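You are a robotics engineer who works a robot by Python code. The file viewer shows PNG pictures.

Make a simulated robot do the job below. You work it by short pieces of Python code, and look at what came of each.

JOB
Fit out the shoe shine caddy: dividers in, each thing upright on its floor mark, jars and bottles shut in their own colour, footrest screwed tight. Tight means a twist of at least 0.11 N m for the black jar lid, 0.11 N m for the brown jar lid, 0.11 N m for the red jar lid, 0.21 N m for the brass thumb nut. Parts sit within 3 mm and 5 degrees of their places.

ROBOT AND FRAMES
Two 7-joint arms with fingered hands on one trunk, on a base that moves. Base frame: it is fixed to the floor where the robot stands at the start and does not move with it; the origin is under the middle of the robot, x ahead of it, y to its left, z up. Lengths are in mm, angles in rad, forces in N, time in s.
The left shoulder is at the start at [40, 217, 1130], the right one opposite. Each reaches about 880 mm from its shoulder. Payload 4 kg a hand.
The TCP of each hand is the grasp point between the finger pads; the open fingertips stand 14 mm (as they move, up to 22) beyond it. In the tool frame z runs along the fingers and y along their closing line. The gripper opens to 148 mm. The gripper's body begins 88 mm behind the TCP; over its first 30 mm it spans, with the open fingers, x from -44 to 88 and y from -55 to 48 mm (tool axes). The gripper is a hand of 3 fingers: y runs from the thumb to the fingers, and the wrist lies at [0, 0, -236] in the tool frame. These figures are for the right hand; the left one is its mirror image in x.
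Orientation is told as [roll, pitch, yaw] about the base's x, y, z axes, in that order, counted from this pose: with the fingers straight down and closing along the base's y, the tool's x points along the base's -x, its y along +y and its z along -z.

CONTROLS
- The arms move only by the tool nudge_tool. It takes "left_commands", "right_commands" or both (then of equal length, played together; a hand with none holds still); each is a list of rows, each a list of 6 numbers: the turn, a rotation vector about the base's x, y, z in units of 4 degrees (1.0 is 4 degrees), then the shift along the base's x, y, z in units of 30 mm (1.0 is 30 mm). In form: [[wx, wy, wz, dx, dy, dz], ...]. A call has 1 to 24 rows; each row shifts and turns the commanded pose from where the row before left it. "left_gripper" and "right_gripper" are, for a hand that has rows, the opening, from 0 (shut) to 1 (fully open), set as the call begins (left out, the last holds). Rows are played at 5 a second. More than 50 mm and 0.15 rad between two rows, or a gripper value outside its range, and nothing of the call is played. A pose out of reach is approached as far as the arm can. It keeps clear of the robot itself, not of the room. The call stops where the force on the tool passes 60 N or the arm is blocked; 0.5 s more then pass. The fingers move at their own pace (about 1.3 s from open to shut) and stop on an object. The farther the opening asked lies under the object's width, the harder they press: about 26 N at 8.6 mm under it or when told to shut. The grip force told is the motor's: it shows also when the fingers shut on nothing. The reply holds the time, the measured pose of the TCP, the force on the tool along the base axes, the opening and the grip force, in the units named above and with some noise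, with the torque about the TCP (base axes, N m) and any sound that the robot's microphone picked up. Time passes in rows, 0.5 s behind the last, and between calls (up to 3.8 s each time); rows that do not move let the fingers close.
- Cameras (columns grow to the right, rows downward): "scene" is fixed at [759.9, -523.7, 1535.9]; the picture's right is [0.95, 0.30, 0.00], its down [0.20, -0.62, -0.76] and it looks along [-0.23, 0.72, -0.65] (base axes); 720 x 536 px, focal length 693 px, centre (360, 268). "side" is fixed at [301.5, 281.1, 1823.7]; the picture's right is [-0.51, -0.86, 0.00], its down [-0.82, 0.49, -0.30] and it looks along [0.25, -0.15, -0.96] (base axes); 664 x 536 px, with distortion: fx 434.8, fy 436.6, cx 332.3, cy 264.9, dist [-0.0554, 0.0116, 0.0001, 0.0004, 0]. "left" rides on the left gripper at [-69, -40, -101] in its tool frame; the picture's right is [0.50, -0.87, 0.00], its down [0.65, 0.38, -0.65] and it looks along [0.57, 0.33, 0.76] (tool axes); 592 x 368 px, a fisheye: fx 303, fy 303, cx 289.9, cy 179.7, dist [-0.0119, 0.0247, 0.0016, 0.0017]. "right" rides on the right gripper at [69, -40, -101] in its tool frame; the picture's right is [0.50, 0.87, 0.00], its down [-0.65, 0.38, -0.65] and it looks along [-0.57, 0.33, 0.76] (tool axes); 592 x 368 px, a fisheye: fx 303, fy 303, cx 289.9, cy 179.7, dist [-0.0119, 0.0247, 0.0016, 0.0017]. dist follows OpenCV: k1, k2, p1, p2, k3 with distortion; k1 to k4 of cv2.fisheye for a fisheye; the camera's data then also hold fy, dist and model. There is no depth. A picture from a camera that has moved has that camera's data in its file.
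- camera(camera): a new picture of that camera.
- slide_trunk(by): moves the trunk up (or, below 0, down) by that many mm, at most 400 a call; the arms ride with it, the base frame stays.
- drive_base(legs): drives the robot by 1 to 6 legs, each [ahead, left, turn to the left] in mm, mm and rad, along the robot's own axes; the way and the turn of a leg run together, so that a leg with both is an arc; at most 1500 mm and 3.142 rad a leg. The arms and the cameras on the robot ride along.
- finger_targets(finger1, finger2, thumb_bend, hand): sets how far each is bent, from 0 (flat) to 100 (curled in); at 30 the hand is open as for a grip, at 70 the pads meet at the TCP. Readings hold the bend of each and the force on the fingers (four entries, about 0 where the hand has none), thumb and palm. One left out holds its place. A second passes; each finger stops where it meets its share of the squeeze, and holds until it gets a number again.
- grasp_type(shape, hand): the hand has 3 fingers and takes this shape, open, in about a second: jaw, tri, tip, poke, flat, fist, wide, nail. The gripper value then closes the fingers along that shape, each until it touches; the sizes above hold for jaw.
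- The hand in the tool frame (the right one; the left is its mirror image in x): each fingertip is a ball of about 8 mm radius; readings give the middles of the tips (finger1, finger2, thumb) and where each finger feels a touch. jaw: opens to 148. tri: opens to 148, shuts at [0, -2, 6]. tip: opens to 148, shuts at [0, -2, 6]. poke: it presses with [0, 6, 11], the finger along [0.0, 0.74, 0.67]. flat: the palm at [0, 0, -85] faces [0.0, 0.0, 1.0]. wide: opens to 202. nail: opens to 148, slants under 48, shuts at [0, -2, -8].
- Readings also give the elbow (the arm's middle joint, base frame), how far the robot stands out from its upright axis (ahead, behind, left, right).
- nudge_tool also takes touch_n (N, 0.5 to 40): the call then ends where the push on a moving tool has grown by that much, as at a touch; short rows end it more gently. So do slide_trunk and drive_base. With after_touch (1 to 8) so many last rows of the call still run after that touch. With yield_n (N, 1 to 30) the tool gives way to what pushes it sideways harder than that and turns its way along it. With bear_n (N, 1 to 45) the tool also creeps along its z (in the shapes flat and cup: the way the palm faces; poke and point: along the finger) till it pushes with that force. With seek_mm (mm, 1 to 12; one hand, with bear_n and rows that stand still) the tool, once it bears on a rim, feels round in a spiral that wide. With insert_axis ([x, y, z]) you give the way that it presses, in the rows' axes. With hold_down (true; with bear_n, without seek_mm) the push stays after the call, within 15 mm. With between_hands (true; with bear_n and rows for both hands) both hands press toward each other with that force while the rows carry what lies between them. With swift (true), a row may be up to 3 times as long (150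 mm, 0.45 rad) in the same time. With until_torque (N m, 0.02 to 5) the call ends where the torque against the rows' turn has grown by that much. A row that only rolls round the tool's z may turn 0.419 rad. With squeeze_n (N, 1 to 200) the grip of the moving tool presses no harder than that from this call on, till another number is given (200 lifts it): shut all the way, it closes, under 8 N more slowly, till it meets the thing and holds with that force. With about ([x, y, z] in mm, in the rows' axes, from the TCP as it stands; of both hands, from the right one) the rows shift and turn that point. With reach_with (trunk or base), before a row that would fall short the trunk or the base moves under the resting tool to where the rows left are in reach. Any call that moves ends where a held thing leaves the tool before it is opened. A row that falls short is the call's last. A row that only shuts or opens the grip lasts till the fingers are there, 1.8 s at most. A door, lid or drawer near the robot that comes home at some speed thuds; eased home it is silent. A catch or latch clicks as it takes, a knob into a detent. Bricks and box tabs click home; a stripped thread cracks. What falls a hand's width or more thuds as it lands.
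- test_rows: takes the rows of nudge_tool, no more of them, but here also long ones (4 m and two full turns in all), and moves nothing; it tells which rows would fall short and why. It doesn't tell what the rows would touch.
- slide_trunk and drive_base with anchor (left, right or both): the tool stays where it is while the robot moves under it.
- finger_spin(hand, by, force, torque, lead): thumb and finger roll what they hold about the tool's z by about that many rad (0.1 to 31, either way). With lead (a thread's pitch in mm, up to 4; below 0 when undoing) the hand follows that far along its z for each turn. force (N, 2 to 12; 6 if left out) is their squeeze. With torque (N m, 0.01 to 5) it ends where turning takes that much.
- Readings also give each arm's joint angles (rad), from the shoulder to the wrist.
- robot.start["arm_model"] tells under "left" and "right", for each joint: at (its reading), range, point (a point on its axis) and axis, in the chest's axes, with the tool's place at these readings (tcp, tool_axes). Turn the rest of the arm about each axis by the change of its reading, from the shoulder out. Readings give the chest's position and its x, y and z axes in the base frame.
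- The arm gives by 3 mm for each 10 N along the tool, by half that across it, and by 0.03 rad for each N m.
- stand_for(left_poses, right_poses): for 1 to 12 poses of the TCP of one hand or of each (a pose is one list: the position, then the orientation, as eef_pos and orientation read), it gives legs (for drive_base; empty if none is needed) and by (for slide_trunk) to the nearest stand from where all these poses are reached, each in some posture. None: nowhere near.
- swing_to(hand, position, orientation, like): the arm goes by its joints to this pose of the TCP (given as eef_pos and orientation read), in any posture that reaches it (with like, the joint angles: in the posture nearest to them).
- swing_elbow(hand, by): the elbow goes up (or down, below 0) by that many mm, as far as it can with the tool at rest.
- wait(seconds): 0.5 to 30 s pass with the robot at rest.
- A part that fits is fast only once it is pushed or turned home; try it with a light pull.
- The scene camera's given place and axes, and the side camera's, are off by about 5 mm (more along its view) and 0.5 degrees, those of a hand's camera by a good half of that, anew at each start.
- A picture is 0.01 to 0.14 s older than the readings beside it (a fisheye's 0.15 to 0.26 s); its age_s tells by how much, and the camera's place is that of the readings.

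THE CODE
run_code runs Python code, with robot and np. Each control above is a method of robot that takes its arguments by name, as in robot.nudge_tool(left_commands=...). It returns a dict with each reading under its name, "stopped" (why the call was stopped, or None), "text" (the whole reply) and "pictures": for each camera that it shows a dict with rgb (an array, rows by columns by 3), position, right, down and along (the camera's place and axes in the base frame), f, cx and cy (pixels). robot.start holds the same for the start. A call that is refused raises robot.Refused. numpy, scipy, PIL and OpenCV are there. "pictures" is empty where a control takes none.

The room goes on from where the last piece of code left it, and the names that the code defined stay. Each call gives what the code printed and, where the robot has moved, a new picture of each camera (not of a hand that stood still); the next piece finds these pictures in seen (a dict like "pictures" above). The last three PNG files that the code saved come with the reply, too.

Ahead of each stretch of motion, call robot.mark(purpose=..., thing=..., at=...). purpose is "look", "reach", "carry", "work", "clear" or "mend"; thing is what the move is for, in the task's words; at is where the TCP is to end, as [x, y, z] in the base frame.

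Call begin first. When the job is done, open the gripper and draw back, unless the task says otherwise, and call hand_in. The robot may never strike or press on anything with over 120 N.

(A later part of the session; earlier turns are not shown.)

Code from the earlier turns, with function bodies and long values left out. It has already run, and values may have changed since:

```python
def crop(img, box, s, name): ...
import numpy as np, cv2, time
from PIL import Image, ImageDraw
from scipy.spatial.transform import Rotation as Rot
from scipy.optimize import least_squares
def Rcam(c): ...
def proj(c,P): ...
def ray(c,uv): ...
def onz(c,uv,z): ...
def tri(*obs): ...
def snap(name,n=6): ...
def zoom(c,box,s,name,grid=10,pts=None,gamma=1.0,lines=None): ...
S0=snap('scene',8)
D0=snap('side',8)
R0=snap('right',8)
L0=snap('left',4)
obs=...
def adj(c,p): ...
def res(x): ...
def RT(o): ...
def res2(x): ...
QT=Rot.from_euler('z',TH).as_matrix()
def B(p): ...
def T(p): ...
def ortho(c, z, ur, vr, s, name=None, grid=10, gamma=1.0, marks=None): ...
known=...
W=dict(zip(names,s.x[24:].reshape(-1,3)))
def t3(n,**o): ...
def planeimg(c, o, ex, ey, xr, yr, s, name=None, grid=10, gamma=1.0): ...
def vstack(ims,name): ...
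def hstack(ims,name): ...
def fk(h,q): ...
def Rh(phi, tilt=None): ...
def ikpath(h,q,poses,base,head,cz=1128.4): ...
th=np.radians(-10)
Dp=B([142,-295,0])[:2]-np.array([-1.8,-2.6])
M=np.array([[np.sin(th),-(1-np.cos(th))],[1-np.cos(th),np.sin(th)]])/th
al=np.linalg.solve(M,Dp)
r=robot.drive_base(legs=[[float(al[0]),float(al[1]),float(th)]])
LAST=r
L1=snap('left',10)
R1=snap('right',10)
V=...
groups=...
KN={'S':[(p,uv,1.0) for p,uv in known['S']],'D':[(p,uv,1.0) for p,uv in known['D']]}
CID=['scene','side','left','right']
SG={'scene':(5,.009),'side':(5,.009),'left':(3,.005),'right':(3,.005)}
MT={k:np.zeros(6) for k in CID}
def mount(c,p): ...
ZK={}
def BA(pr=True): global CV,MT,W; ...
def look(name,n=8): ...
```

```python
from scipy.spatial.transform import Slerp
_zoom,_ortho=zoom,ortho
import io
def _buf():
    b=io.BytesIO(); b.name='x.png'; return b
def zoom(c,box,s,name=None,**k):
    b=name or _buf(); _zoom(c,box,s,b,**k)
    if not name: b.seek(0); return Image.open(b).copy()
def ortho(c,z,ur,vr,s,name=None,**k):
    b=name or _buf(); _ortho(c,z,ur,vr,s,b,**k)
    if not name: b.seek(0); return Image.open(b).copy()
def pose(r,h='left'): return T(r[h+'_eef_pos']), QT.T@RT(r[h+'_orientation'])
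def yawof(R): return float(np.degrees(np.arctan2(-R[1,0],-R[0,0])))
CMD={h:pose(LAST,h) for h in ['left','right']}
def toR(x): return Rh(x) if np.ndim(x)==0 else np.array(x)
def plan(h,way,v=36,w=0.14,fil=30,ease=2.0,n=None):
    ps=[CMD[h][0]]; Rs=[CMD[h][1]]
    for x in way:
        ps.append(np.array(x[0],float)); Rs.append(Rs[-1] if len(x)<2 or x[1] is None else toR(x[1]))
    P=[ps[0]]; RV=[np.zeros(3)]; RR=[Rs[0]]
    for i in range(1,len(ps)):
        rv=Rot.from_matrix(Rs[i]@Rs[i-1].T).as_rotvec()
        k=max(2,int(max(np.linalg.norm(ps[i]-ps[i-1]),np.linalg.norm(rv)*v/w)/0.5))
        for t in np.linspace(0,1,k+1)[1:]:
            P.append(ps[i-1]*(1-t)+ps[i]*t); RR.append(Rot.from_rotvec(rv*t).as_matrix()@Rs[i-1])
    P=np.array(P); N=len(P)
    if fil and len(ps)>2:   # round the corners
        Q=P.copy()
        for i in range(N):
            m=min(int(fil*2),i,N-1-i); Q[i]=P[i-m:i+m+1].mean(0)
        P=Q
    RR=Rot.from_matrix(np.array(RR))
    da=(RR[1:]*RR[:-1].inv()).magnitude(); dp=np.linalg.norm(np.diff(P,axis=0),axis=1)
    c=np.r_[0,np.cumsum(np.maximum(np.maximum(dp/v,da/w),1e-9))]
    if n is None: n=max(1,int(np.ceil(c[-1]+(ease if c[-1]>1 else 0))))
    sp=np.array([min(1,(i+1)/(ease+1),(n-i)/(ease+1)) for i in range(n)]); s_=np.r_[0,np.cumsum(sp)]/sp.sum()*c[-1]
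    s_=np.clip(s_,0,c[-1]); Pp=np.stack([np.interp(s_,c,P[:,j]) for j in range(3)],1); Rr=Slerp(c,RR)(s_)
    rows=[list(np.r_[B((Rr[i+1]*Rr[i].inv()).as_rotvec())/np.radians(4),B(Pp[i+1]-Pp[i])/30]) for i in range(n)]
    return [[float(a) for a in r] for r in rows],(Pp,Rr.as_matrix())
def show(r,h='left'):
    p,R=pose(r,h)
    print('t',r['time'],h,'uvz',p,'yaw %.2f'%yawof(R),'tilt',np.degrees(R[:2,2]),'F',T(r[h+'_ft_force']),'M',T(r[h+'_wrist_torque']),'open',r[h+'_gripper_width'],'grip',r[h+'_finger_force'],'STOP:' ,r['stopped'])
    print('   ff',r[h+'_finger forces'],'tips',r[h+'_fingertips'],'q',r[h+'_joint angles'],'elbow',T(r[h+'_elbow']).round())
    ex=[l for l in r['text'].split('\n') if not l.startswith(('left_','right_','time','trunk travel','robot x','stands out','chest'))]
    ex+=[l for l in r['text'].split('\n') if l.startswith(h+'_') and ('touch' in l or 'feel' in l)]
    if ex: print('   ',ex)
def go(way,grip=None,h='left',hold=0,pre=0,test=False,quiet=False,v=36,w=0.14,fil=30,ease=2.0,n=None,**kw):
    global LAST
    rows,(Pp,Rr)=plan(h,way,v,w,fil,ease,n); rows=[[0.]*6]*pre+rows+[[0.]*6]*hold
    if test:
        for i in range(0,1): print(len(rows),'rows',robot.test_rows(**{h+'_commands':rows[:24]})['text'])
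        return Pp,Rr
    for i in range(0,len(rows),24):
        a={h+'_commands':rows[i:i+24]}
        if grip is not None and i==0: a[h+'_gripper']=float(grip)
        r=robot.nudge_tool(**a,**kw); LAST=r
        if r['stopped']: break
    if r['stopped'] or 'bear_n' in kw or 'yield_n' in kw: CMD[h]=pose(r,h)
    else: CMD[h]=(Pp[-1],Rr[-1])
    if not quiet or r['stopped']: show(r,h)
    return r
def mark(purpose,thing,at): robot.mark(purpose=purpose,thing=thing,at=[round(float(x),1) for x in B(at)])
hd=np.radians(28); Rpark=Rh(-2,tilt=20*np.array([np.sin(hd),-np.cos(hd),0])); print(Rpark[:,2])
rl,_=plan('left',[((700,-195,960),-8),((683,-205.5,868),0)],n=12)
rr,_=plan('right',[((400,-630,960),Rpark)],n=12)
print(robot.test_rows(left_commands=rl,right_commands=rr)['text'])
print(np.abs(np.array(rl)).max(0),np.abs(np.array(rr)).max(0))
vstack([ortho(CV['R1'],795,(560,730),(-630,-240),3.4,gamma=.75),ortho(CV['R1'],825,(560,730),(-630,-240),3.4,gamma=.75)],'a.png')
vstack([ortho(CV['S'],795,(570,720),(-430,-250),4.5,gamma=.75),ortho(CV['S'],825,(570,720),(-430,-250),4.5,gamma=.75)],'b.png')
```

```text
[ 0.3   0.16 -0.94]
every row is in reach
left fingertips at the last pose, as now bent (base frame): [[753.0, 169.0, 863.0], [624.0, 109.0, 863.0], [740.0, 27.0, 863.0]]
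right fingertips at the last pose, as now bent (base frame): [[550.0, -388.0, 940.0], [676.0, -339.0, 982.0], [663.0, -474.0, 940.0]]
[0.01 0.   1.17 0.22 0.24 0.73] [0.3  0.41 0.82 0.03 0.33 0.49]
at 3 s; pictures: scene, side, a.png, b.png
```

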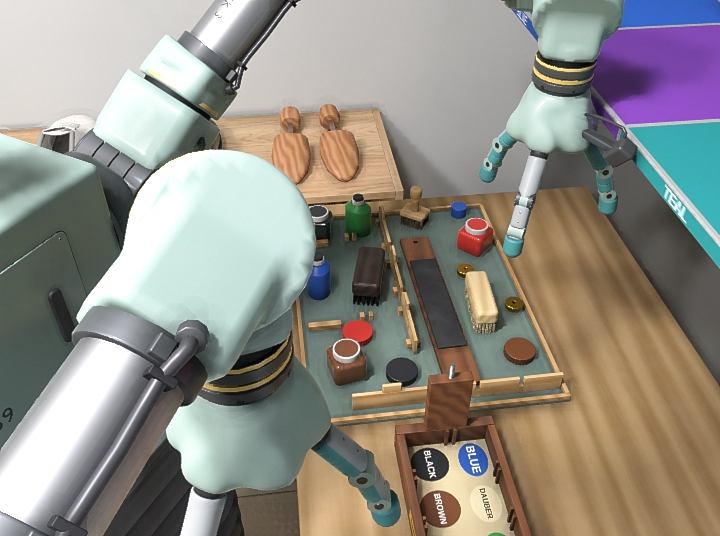

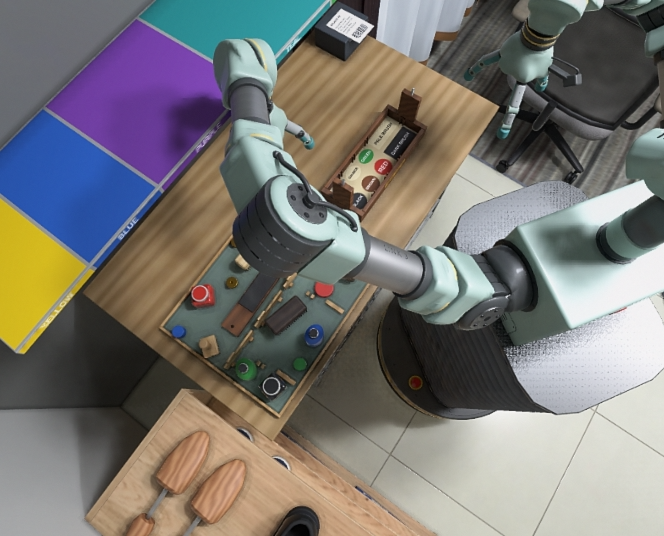

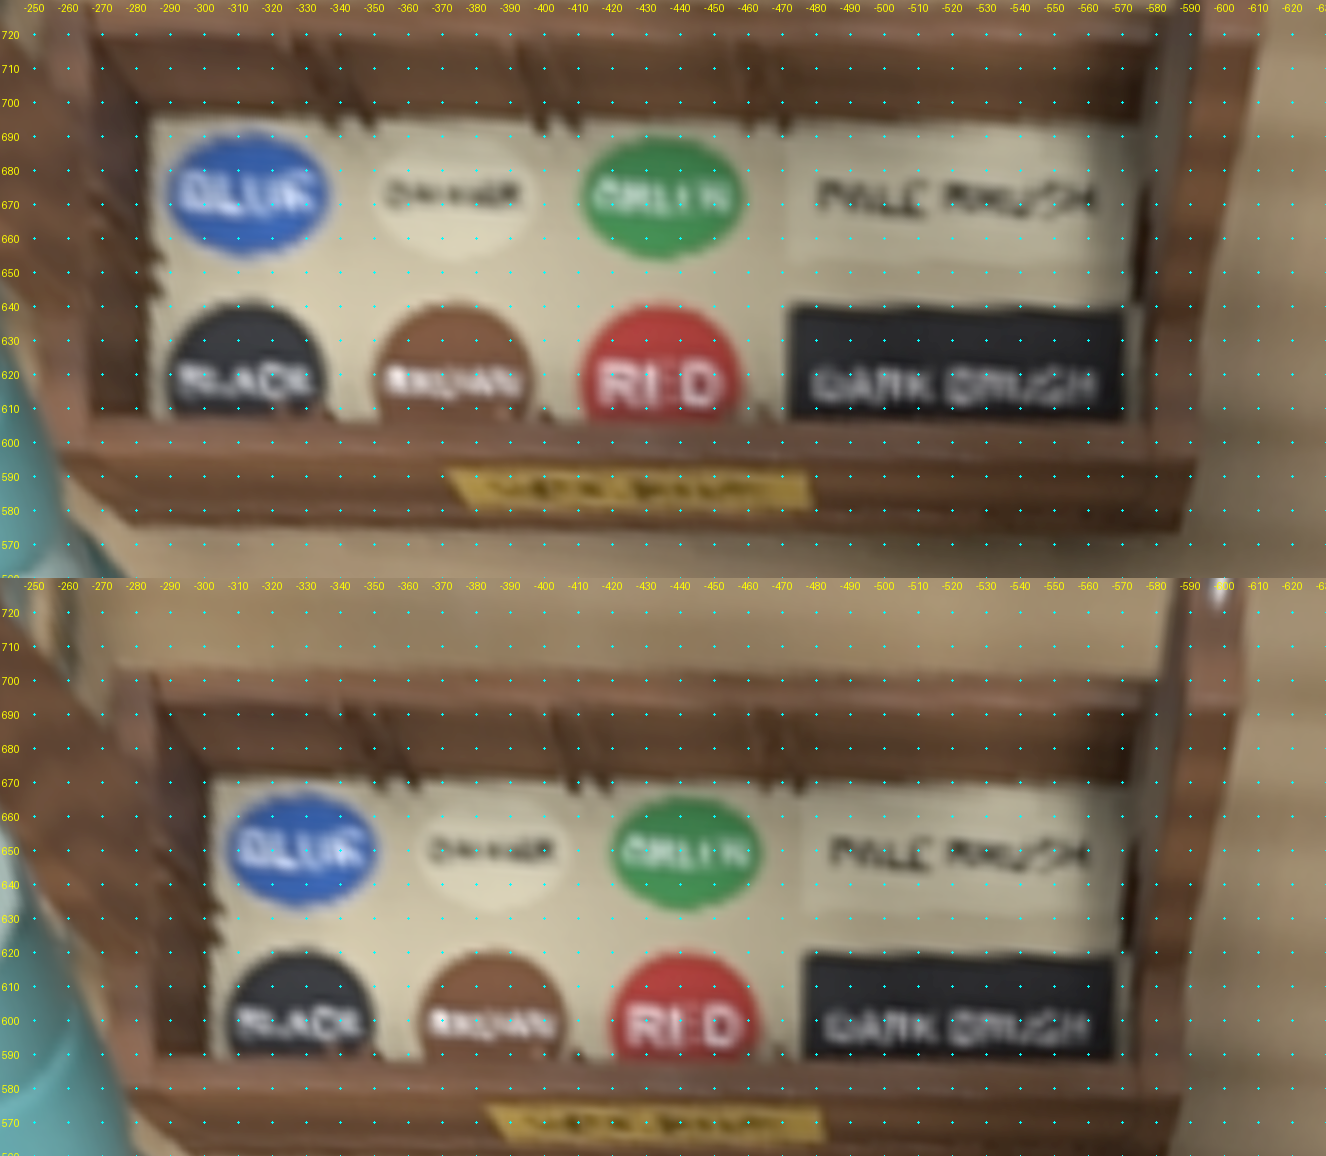

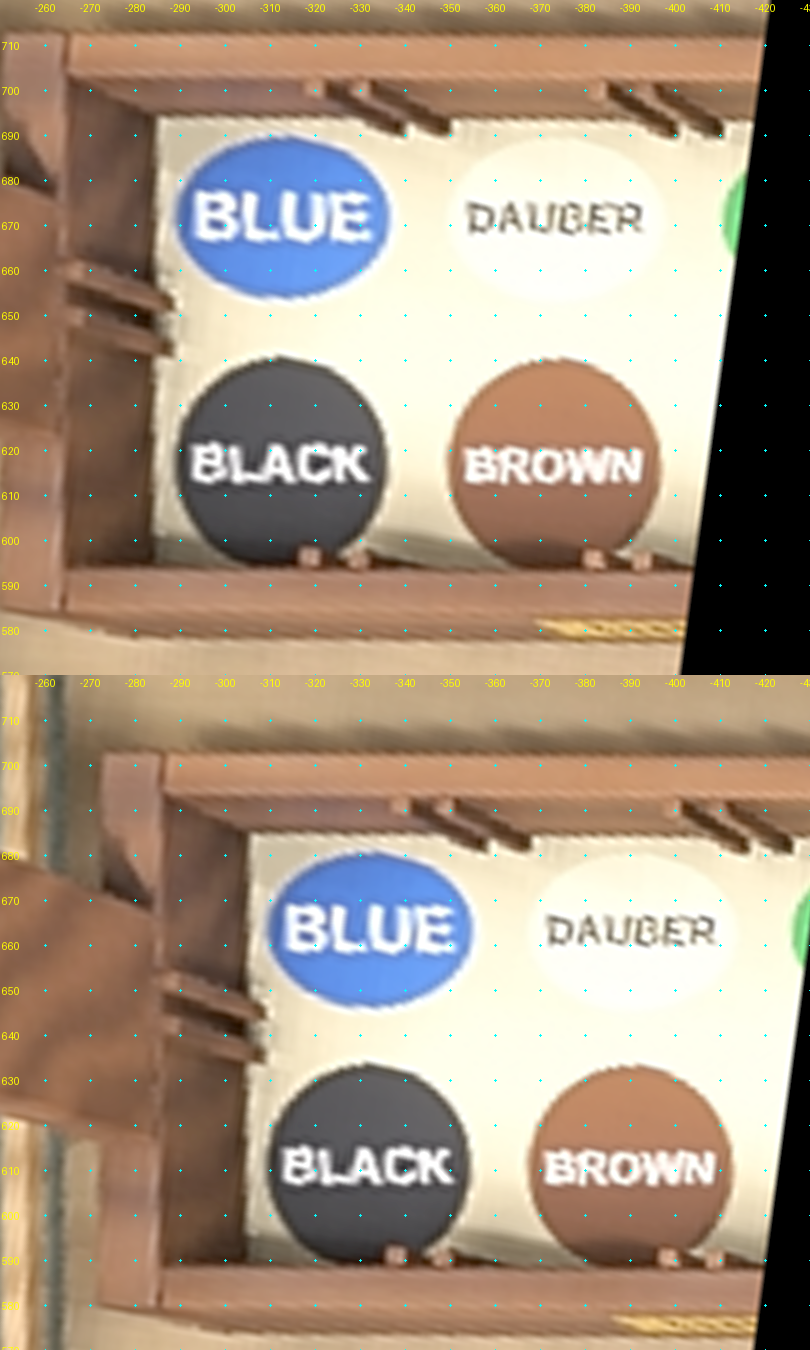

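```python
rl,(Pl,Rl)=plan('left',[((705,-192,970),-6),((684,-205.5,868),0)],n=12)
rr,(Pr,Rr_)=plan('right',[((400,-630,960),Rpark)],n=12)
mark('reach','long divider',(684,-205.5,868))
r=robot.nudge_tool(left_commands=rl,right_commands=rr,left_gripper=0.19); LAST=r
CMD['left']=(Pl[-1],Rl[-1]); CMD['right']=(Pr[-1],Rr_[-1])
show(r); show(r,'right')
L2=look('left'); S2=look('scene',4)
zoom(L2,(0,0,592,368),2.3,'a.png',grid=20,lines=[B([(532.5,-209,814.5),(822.5,-209,814.5)])])
zoom(S2,(370,200,580,420),5,'b.png',lines=[B([(532.5,-209,814.5),(822.5,-209,814.5)])])
```

```text
t 6.7 left uvz [ 683.33 -206.32  870.  ] yaw -0.08 tilt [-0.29  0.06] F [-0.79 -0.74  0.3 ] M [ 0.   -0.02  0.01] open 28.9 grip 0.1 STOP: None
   ff [0.1, 0.0, 0.0, 0.0, 0.0, 0.0] tips [[-19.5, 10.7, 6.1], [19.0, 11.6, 5.1], [0.6, -22.6, 6.4]] q [-0.686, 2.302, 0.15, 2.065, -1.513, 0.892, -0.504] elbow [ 599.  -21. 1302.]
    ["left joints allow a turn about the tool's z of: [2.443, -3.665]", "right joints allow a turn about the tool's z of: [1.745, -5.061]"]
t 6.7 right uvz [ 400.01 -630.53  959.2 ] yaw -3.74 tilt [17.56  9.24] F [-0.04 -0.09  0.4 ] M [ 0.03 -0.01 -0.01] open 148.0 grip 0.0 STOP: None
   ff [0.1, 0.1, 0.0, 0.0, 0.1, 0.0] tips [[71.1, 41.1, 6.0], [-71.0, 41.0, 5.6], [0.2, -82.1, 6.0]] q [1.499, 0.829, -1.269, 2.286, -2.112, 1.758, 1.908] elbow [ 124. -848. 1122.]
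    ["left joints allow a turn about the tool's z of: [2.443, -3.665]", "right joints allow a turn about the tool's z of: [1.745, -5.061]"]
at 7 s; pictures: scene, right, left, side, a.png, b.png
```

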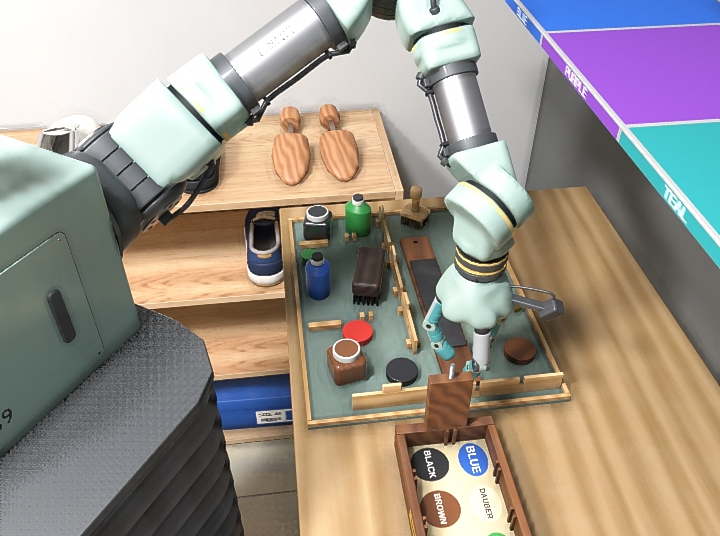

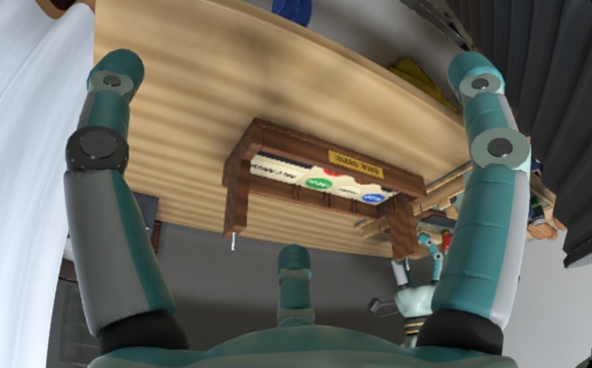

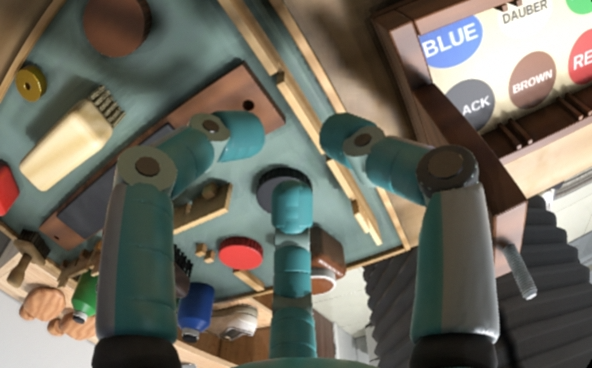

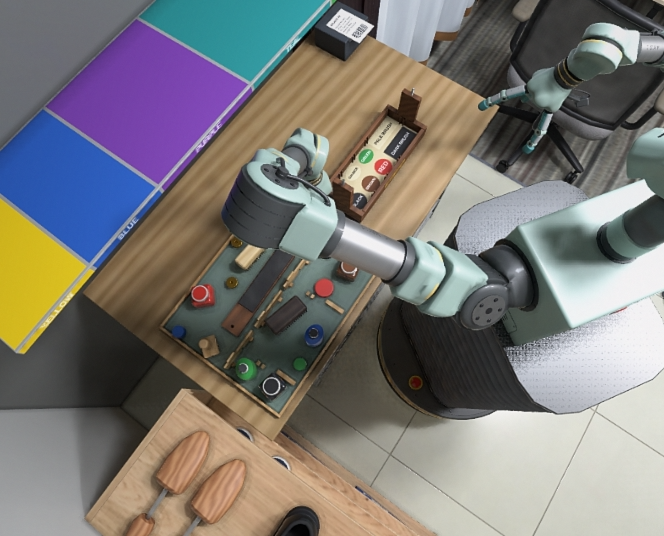

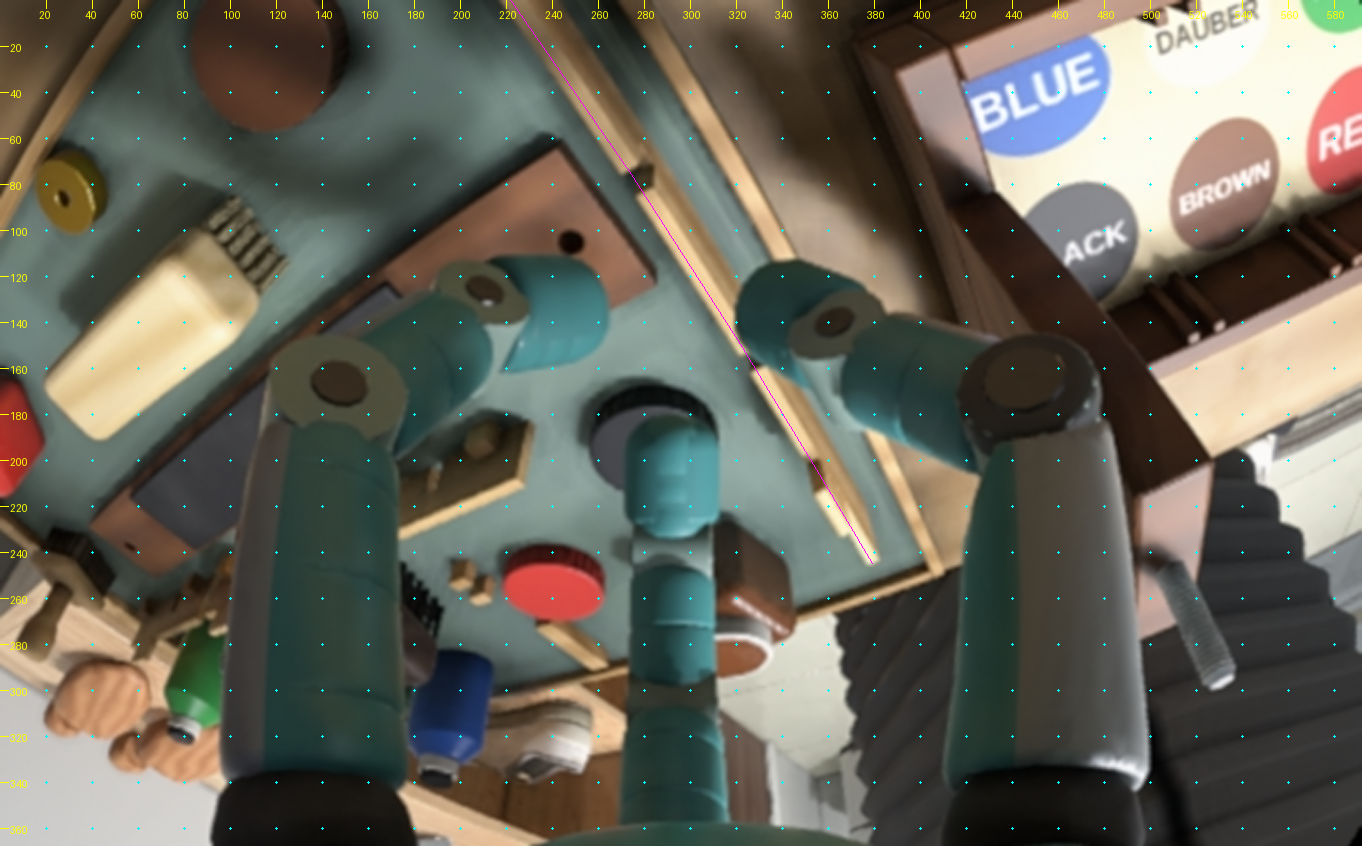

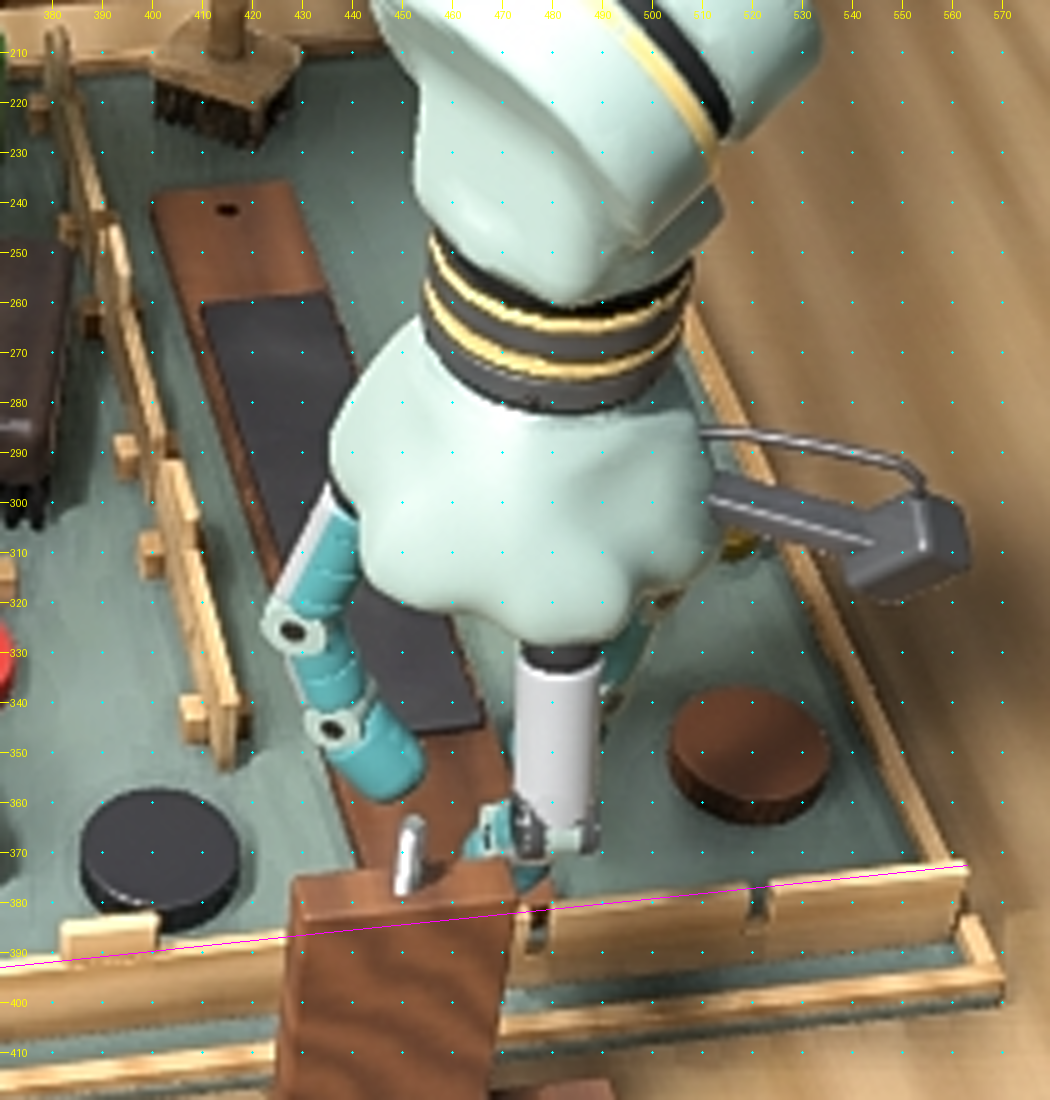

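```python
# nominal camera mount in the tool frame, from the start data
def camtool(h):
    sx=-1 if h=='left' else 1
    al=np.array([-0.866*sx*0.654,0.5*0.654,0.7565]); rt=np.array([0.5,0.866*sx,0.]); al/=np.linalg.norm(al); rt/=np.linalg.norm(rt)
    return np.array([69.*sx,-40,-101]),np.array([rt,np.cross(al,rt),al])
Rt0=RT(robot.start['left_orientation']); print(Rt0.T@(L0['position']-np.array(robot.start['left_eef_pos'])),Rcam(L0)@Rt0,camtool('left')[1])
CT={}
for h,c in [('left',L0),('right',R0)]:
    pt,Rt=camtool(h); CT[h]=(np.array([69.3*(-1 if h=='left' else 1),-40,-101.3]),Rt)
def tcpc(c,h='left'):
    c=c.get('raw',c); pt,Rt=CT[h]; u_,s_,vt_=np.linalg.svd(Rcam(c).T@Rt); R=u_@vt_
    return T(np.array(c['position'])-R@pt), QT.T@R
for c in [L0,L1,L2]:
    p,R=tcpc(c); print(p,yawof(R),np.degrees(R[:2,2]))
print(T(robot.start['left_eef_pos']))
cs=[robot.camera(camera='left')['pictures']['left'] for i in range(8)]; print(np.std([c['position'] for c in cs],0),1000*np.std([c['along'] for c in cs],0))
V['L2']=('left',L2['raw'],dict(holeR=(248.3,105),nut2=(27.2,86),holeL=(56,237),studL=(528.5,296.5),BROWN=(532.5,80),rlid=(240.5,256),bbot=(189.5,338.5),gbot=(79,320.5)))
BA()
def toolray(c,uv):
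    p,R=tcpc(c); o,d=ray(c,uv); return R.T@(T(o)-p),R.T@T(d)
def link(c,uv,f,off):
    dr={'f1':np.array([-.866,.5,0]),'th':np.array([0,-1.,0])}[f]; nr={'f1':np.array([-.5,-.866,0]),'th':np.array([-1.,0,0])}[f]
    o,d=toolray(c,uv); q=o+d*(off-o@nr)/(d@nr); return round(q@dr,1),round(q[2],1)
L2=dict(CV['L2'],raw=L2['raw']); L1m=dict(CV['L1'],raw=L1)
print('closed',link(L2,(147,166.5),'f1',8.5),link(L2,(445,165),'th',8.5),link(L2,(210.5,126),'f1',7.5),link(L2,(362.5,139),'th',7.5))
print('open',link(L1m,(86.5,162),'f1',8.5),link(L1m,(500,164),'th',8.5),link(L1m,(104,92),'f1',7.5),link(L1m,(482,92),'th',7.5))
p,R=tcpc(L2); tp=[B(p+R@np.array(t)) for t in LAST['left_fingertips']]
zoom(L2,(180,90,400,260),5,'a.png',pts=tp)
ortho(L2,814.5,(520,790),(-250,-170),4.5,'b.png')
print(T(W['holeR']),T(W['BROWN']),T(W['studL']))
```

```text
[ -68.06  -38.97 -101.99] [[ 0.5  -0.87  0.  ]
 [ 0.65  0.38 -0.65]
 [ 0.57  0.33  0.76]] [[ 0.5  -0.87  0.  ]
 [ 0.66  0.38 -0.65]
 [ 0.57  0.33  0.76]]
[ 581.39  224.02 1077.01] -25.00526790190362 [-0.05 -0.02]
[ 751.69 -171.14 1077.27] -35.27234920497191 [-0.14 -0.09]
[ 683.42 -204.66  869.85] -0.12859596724142505 [-0.17  0.07]
[ 581.92  222.41 1076.3 ]
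[0. 0. 0.] [0. 0. 0.]
scene [-1.69 -2.68  5.35] [0.25 0.21 0.03]
side [-1.1   1.92  8.34] [ 0.04 -0.21 -0.07]
left [-1.09 -4.39  1.43] [-0.25  0.09 -0.04]
right [0.51 2.93 0.17] [-0.29 -0.06 -0.06]
S rms 0.22 []
D rms 0.18 []
R0 rms 0.27 []
L0 rms 0.11 []
L1 rms 0.31 []
R1 rms 0.29 []
L2 rms 0.26 []
closed (np.float64(52.3), np.float64(-35.8)) (np.float64(54.2), np.float64(-36.2)) (np.float64(39.3), np.float64(-2.9)) (np.float64(33.5), np.float64(-7.3))
open (np.float64(68.5), np.float64(-43.0)) (np.float64(68.6), np.float64(-43.7)) (np.float64(81.0), np.float64(-9.4)) (np.float64(82.0), np.float64(-9.3))
[ 692.31 -178.14  794.44] [ 618.33 -372.78  793.55] [ 642.48 -276.16  935.16]
at 7 s; pictures: a.png, b.png
```

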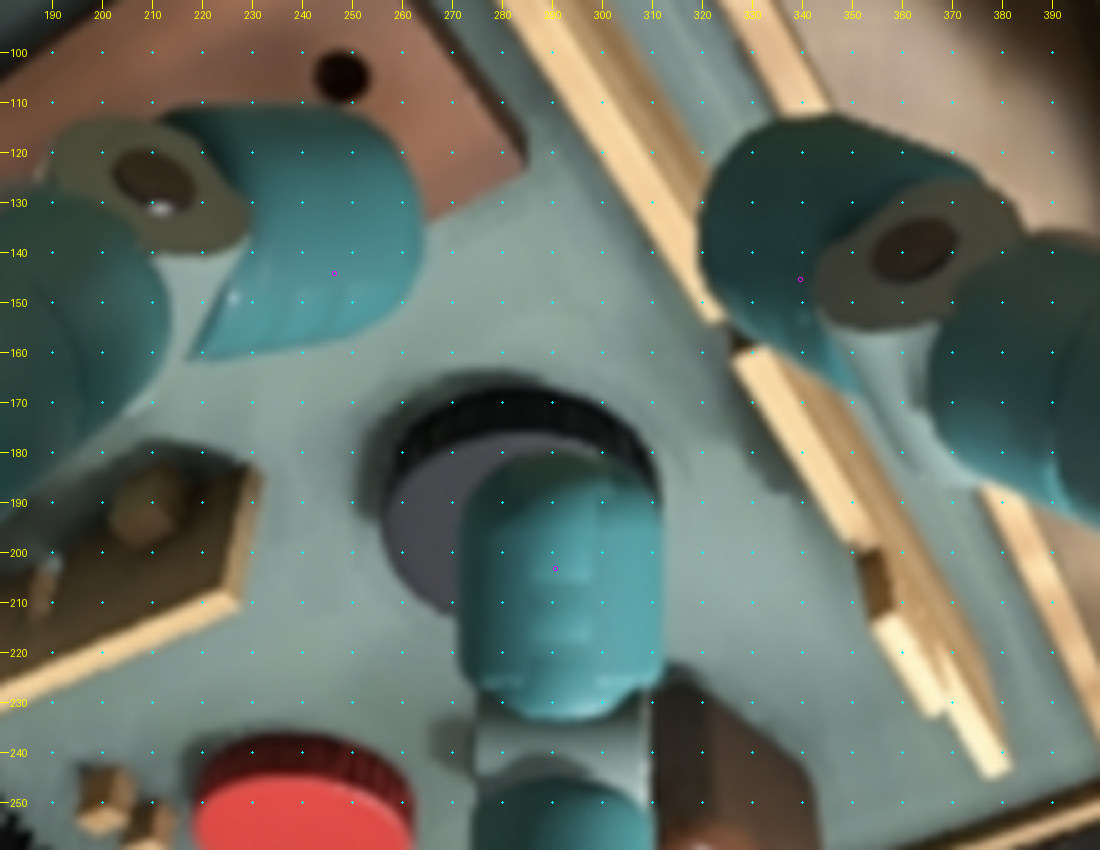

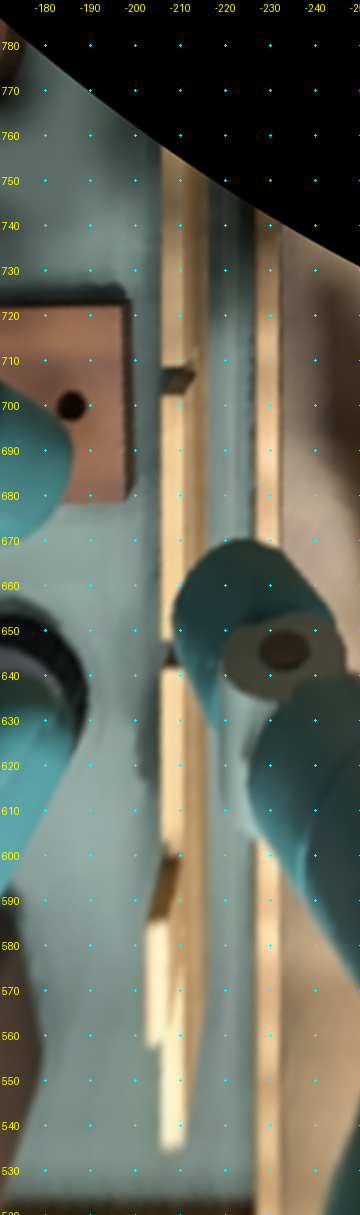

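```python
for rr_,nm in [(robot.start,'start'),(LAST,'last')]:
    for h in ['left','right']:
        c=rr_['pictures'].get(h)
        if c is None: print(nm,h,'no picture'); continue
        Rt_=RT(rr_[h+'_orientation']); print(nm,h,Rt_.T@(c['position']-np.array(rr_[h+'_eef_pos'])),c['position'])
print(L0['position'],L2['raw']['position'],seen['left']['position'] if 'left' in seen else None)
print(robot.camera(camera='left').keys())
print(robot.test_rows(left_commands=[[0,0,0,0,0,0]])['text'])
print([B(pose(LAST)[0]+pose(LAST)[1]@np.array(t)) for t in LAST['left_fingertips']])
print(LAST['text'])
```

```text
start left [ -68.06  -38.97 -101.99] [ 501.6  408.8 1178.3]
start right [  68.8   -40.4  -101.13] [ 312.8  -71.  1206.5]
last left no picture
last right no picture
[ 501.6  408.8 1178.3] [785.9  96.2 970.9] [785.9  96.2 970.9]
dict_keys(['stopped', 'text', 'taken', 'pictures'])
every row is in reach
left fingertips at the last pose, as now bent (base frame): [[719.0, 120.0, 863.0], [684.0, 104.0, 863.0], [716.0, 82.0, 863.0]]
[array([719.64, 119.71, 863.81]), array([684.36, 104.31, 865.01]), array([715.45,  81.04, 863.58])]
time: 6.7
left_eef_pos: [706.5, 101.8, 870.0]
left_orientation: [0.001, 0.005, 0.435]
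left_ft_force: [-0.4, -1.0, 0.3]
left_wrist_torque: [0.01, -0.02, 0.01]
left_gripper_width: 28.9
left_finger_force: 0.1
left_shape: jaw
left_bend: [62.0, 62.0, 62.0]
left_finger forces: [0.1, 0.0, 0.0, 0.0, 0.0, 0.0]
left_fingertips: [[-19.5, 10.7, 6.1], [19.0, 11.6, 5.1], [0.6, -22.6, 6.4]]
left_joint angles: [-0.686, 2.302, 0.15, 2.065, -1.513, 0.892, -0.504]
left_elbow: [552.2, 233.8, 1301.6]
right_eef_pos: [629.0, -402.4, 959.2]
right_orientation: [0.182, -0.305, 0.371]
right_ft_force: [0.0, -0.1, 0.4]
right_wrist_torque: [0.03, 0.0, -0.01]
right_gripper_width: 148.0
right_finger_force: 0.0
right_shape: jaw
right_bend: [30.0, 30.0, 30.0]
right_finger forces: [0.1, 0.1, 0.0, 0.0, 0.1, 0.0]
right_fingertips: [[71.1, 41.1, 6.0], [-71.0, 41.0, 5.6], [0.2, -82.1, 6.0]]
right_joint angles: [1.499, 0.829, -1.269, 2.286, -2.112, 1.758, 1.908]
right_elbow: [471.2, -716.3, 1122.3]
left joints allow a turn about the tool's z of: [2.443, -3.665]
right joints allow a turn about the tool's z of: [1.745, -5.061]
trunk travel left (down, up): [-300.0, 206.0]
robot x, y, heading: [249.8, -203.3, -0.178]
stands out: [504.0, 276.0, 566.0, 537.0]
chest position: [254.6, -203.5, 1129.7]
chest axes: [[0.9842, -0.1772, -0.0039], [0.1772, 0.9842, -0.0005], [0.0039, -0.0002, 1.0]]
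at 7 s; pictures: scene, side
```

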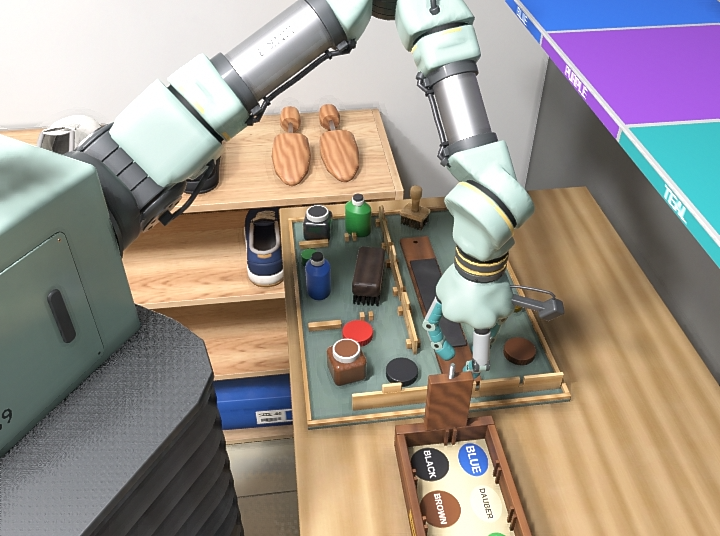

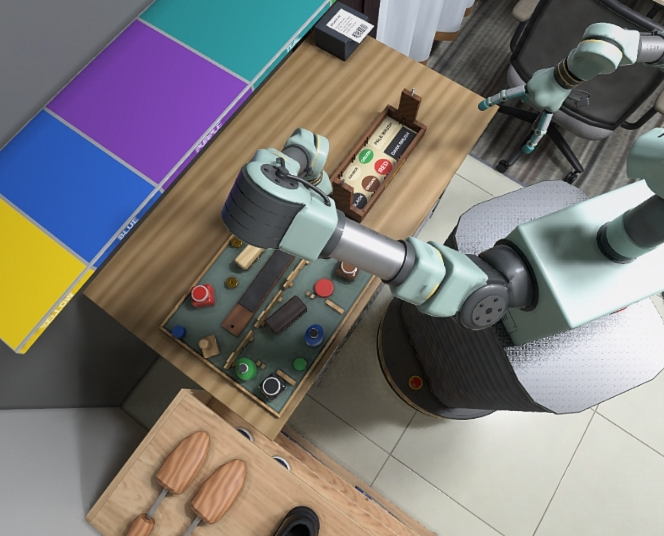

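```python
def here(n=1,h='left'):
    c=look(h,n); p,R=tcpc(c,h); print('cam tcp',p,'yaw %.2f'%yawof(R),'tilt',np.degrees(R[:2,2])); return c,p,R
def rel(d,dyaw=0,h='left',rv=None):
    p,R=CMD[h]; Q=Rot.from_euler('z',dyaw,degrees=True).as_matrix()
    if rv is not None: Q=Rot.from_rotvec(rv,degrees=True).as_matrix()@Q
    return (p+np.array(d,float),Q@R)
def shut(g=0.0,h='left',n=1,**kw):
    global LAST
    r=robot.nudge_tool(**{h+'_commands':[[0.]*6]*n,h+'_gripper':float(g)},**kw); LAST=r; show(r,h); return r
mark('reach','long divider',(683.5,-205,812.5))
go([rel((0,0,-56.5))],v=20)
L3,p,R=here(4)
r=shut(0.0)
L4,p,R=here(6)
vstack([zoom(L3,(180,0,420,260),3,lines=[B([(532.5,-208.5,813.5),(822.5,-208.5,813.5)])]),zoom(L4,(180,0,420,260),3,lines=[B([(532.5,-208.5,813.5),(822.5,-208.5,813.5)])])],'a.png')
```

```text
t 8.0 left uvz [ 682.88 -206.11  812.  ] yaw -0.08 tilt [-0.29  0.06] F [ 0.25  0.54 -1.  ] M [-0.01  0.04 -0.02] open 28.9 grip 0.0 STOP: None
   ff [0.0, 0.1, 0.0, 0.1, 0.0, 0.1] tips [[-19.5, 10.7, 6.1], [19.0, 11.6, 5.1], [0.6, -22.6, 6.4]] q [-0.866, 2.311, 0.171, 2.035, -1.618, 0.759, -0.363] elbow [ 622.  -41. 1269.]
    ["left joints allow a turn about the tool's z of: [2.618, -3.491]"]
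cam tcp [ 682.3  -205.95  813.2 ] yaw -0.06 tilt [-0.18  0.12]
t 9.7 left uvz [ 682.83 -205.97  812.  ] yaw -0.08 tilt [-0.29  0.06] F [0.48 0.33 0.  ] M [ 0.01  0.   -0.01] open 2.7 grip 26.1 STOP: None
   ff [0.1, 0.0, 0.1, 0.0, 25.1, 0.0] tips [[-5.5, 5.0, 5.1], [5.2, 5.4, 5.4], [-0.4, -9.8, 5.8]] q [-0.866, 2.309, 0.169, 2.035, -1.618, 0.759, -0.363] elbow [ 622.  -41. 1269.]
    ["left joints allow a turn about the tool's z of: [2.618, -3.491]", 'left_touch: [-, -, [-0.2, -5.8, 6.4]]']
cam tcp [ 682.28 -205.83  813.18] yaw -0.06 tilt [-0.17  0.11]
at 10 s; pictures: scene, left, side, a.png
```

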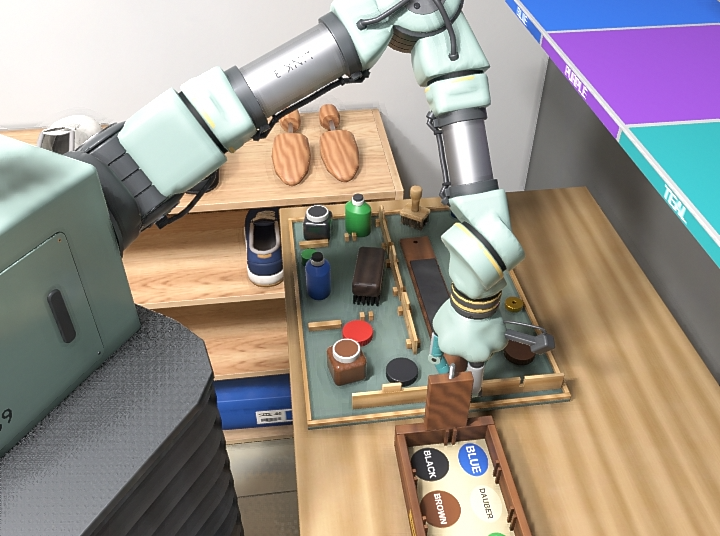

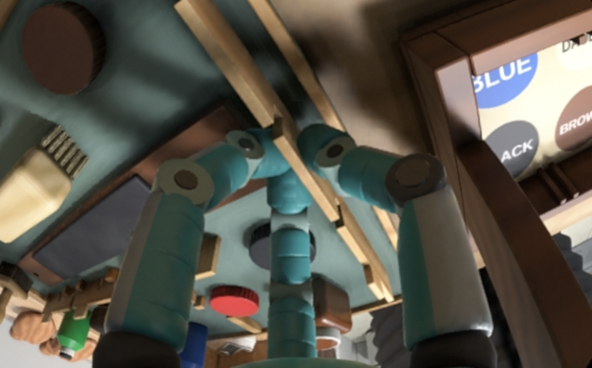

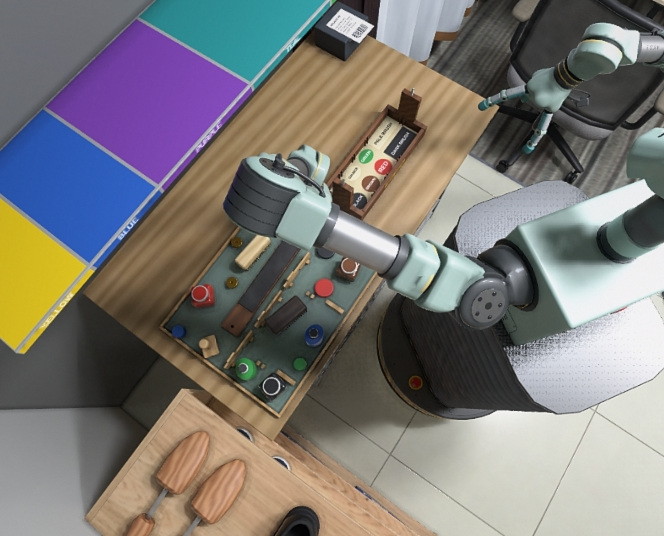

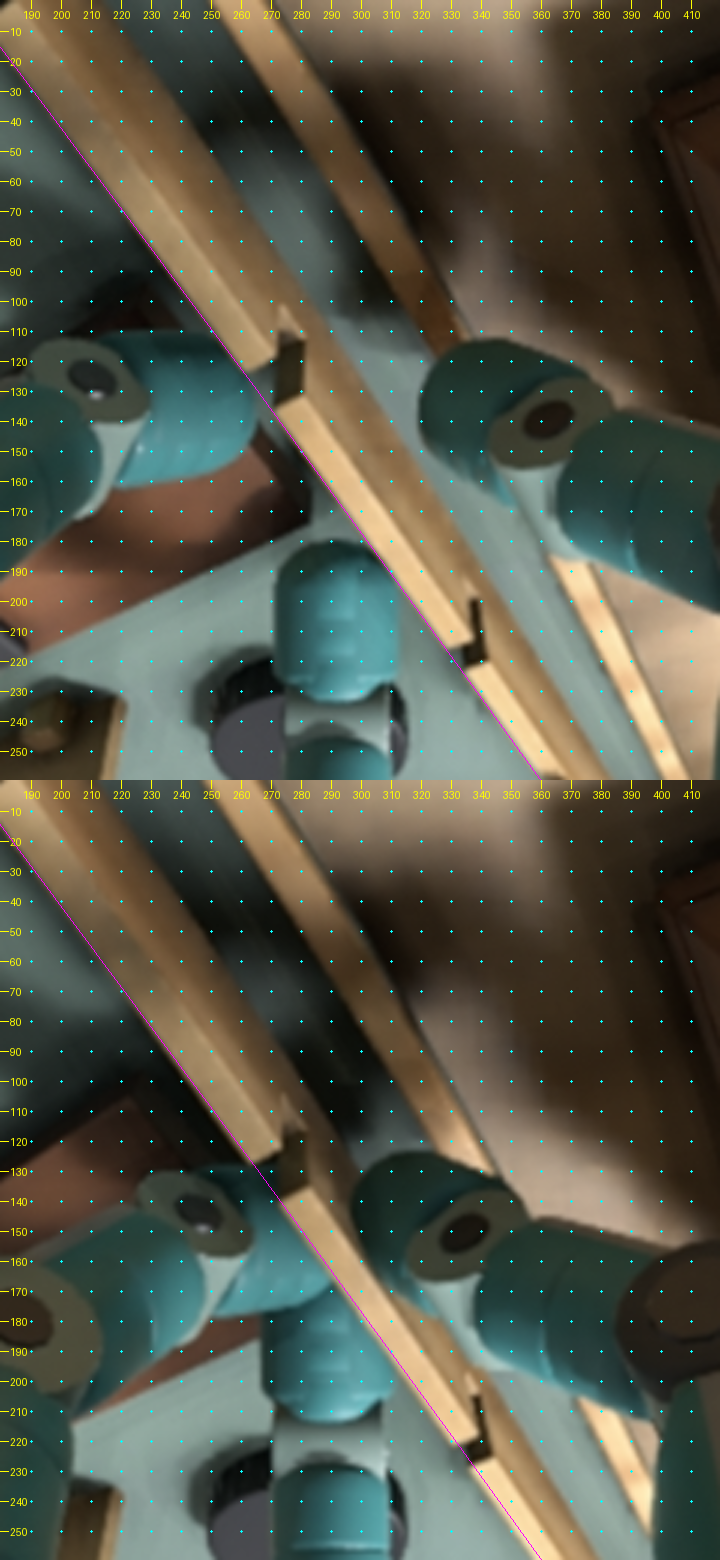

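```python
S3=look('scene',4)
mark('carry','long divider',(648,-430,870))
go([rel((2,4,32))],v=12)
L5,p,R=here(6); S4=look('scene',4)
vstack([zoom(S3,(335,300,585,425),5),zoom(S4,(335,300,585,425),5)],'a.png')
hstack([zoom(L4,(160,0,420,330),2.6),zoom(L5,(160,0,420,330),2.6)],'b.png')
```

```text
t 11.1 left uvz [ 685.16 -203.09  845.2 ] yaw -0.08 tilt [-0.29  0.06] F [ 0.17  0.36 -1.4 ] M [-0.03 -0.01  0.  ] open 2.7 grip 25.9 STOP: None
   ff [0.0, 0.1, 0.1, 0.1, 25.1, 0.1] tips [[-5.5, 5.0, 5.1], [5.2, 5.4, 5.4], [-0.4, -9.8, 5.8]] q [-0.754, 2.297, 0.145, 2.054, -1.557, 0.833, -0.454] elbow [ 609.  -23. 1290.]
    ["left joints allow a turn about the tool's z of: [2.443, -3.491]", 'left_touch: [-, -, [-0.1, -5.8, 5.9]]']
cam tcp [ 684.51 -202.77  845.25] yaw -0.12 tilt [-0.22 -0.03]
at 11 s; pictures: scene, left, side, a.png, b.png
```

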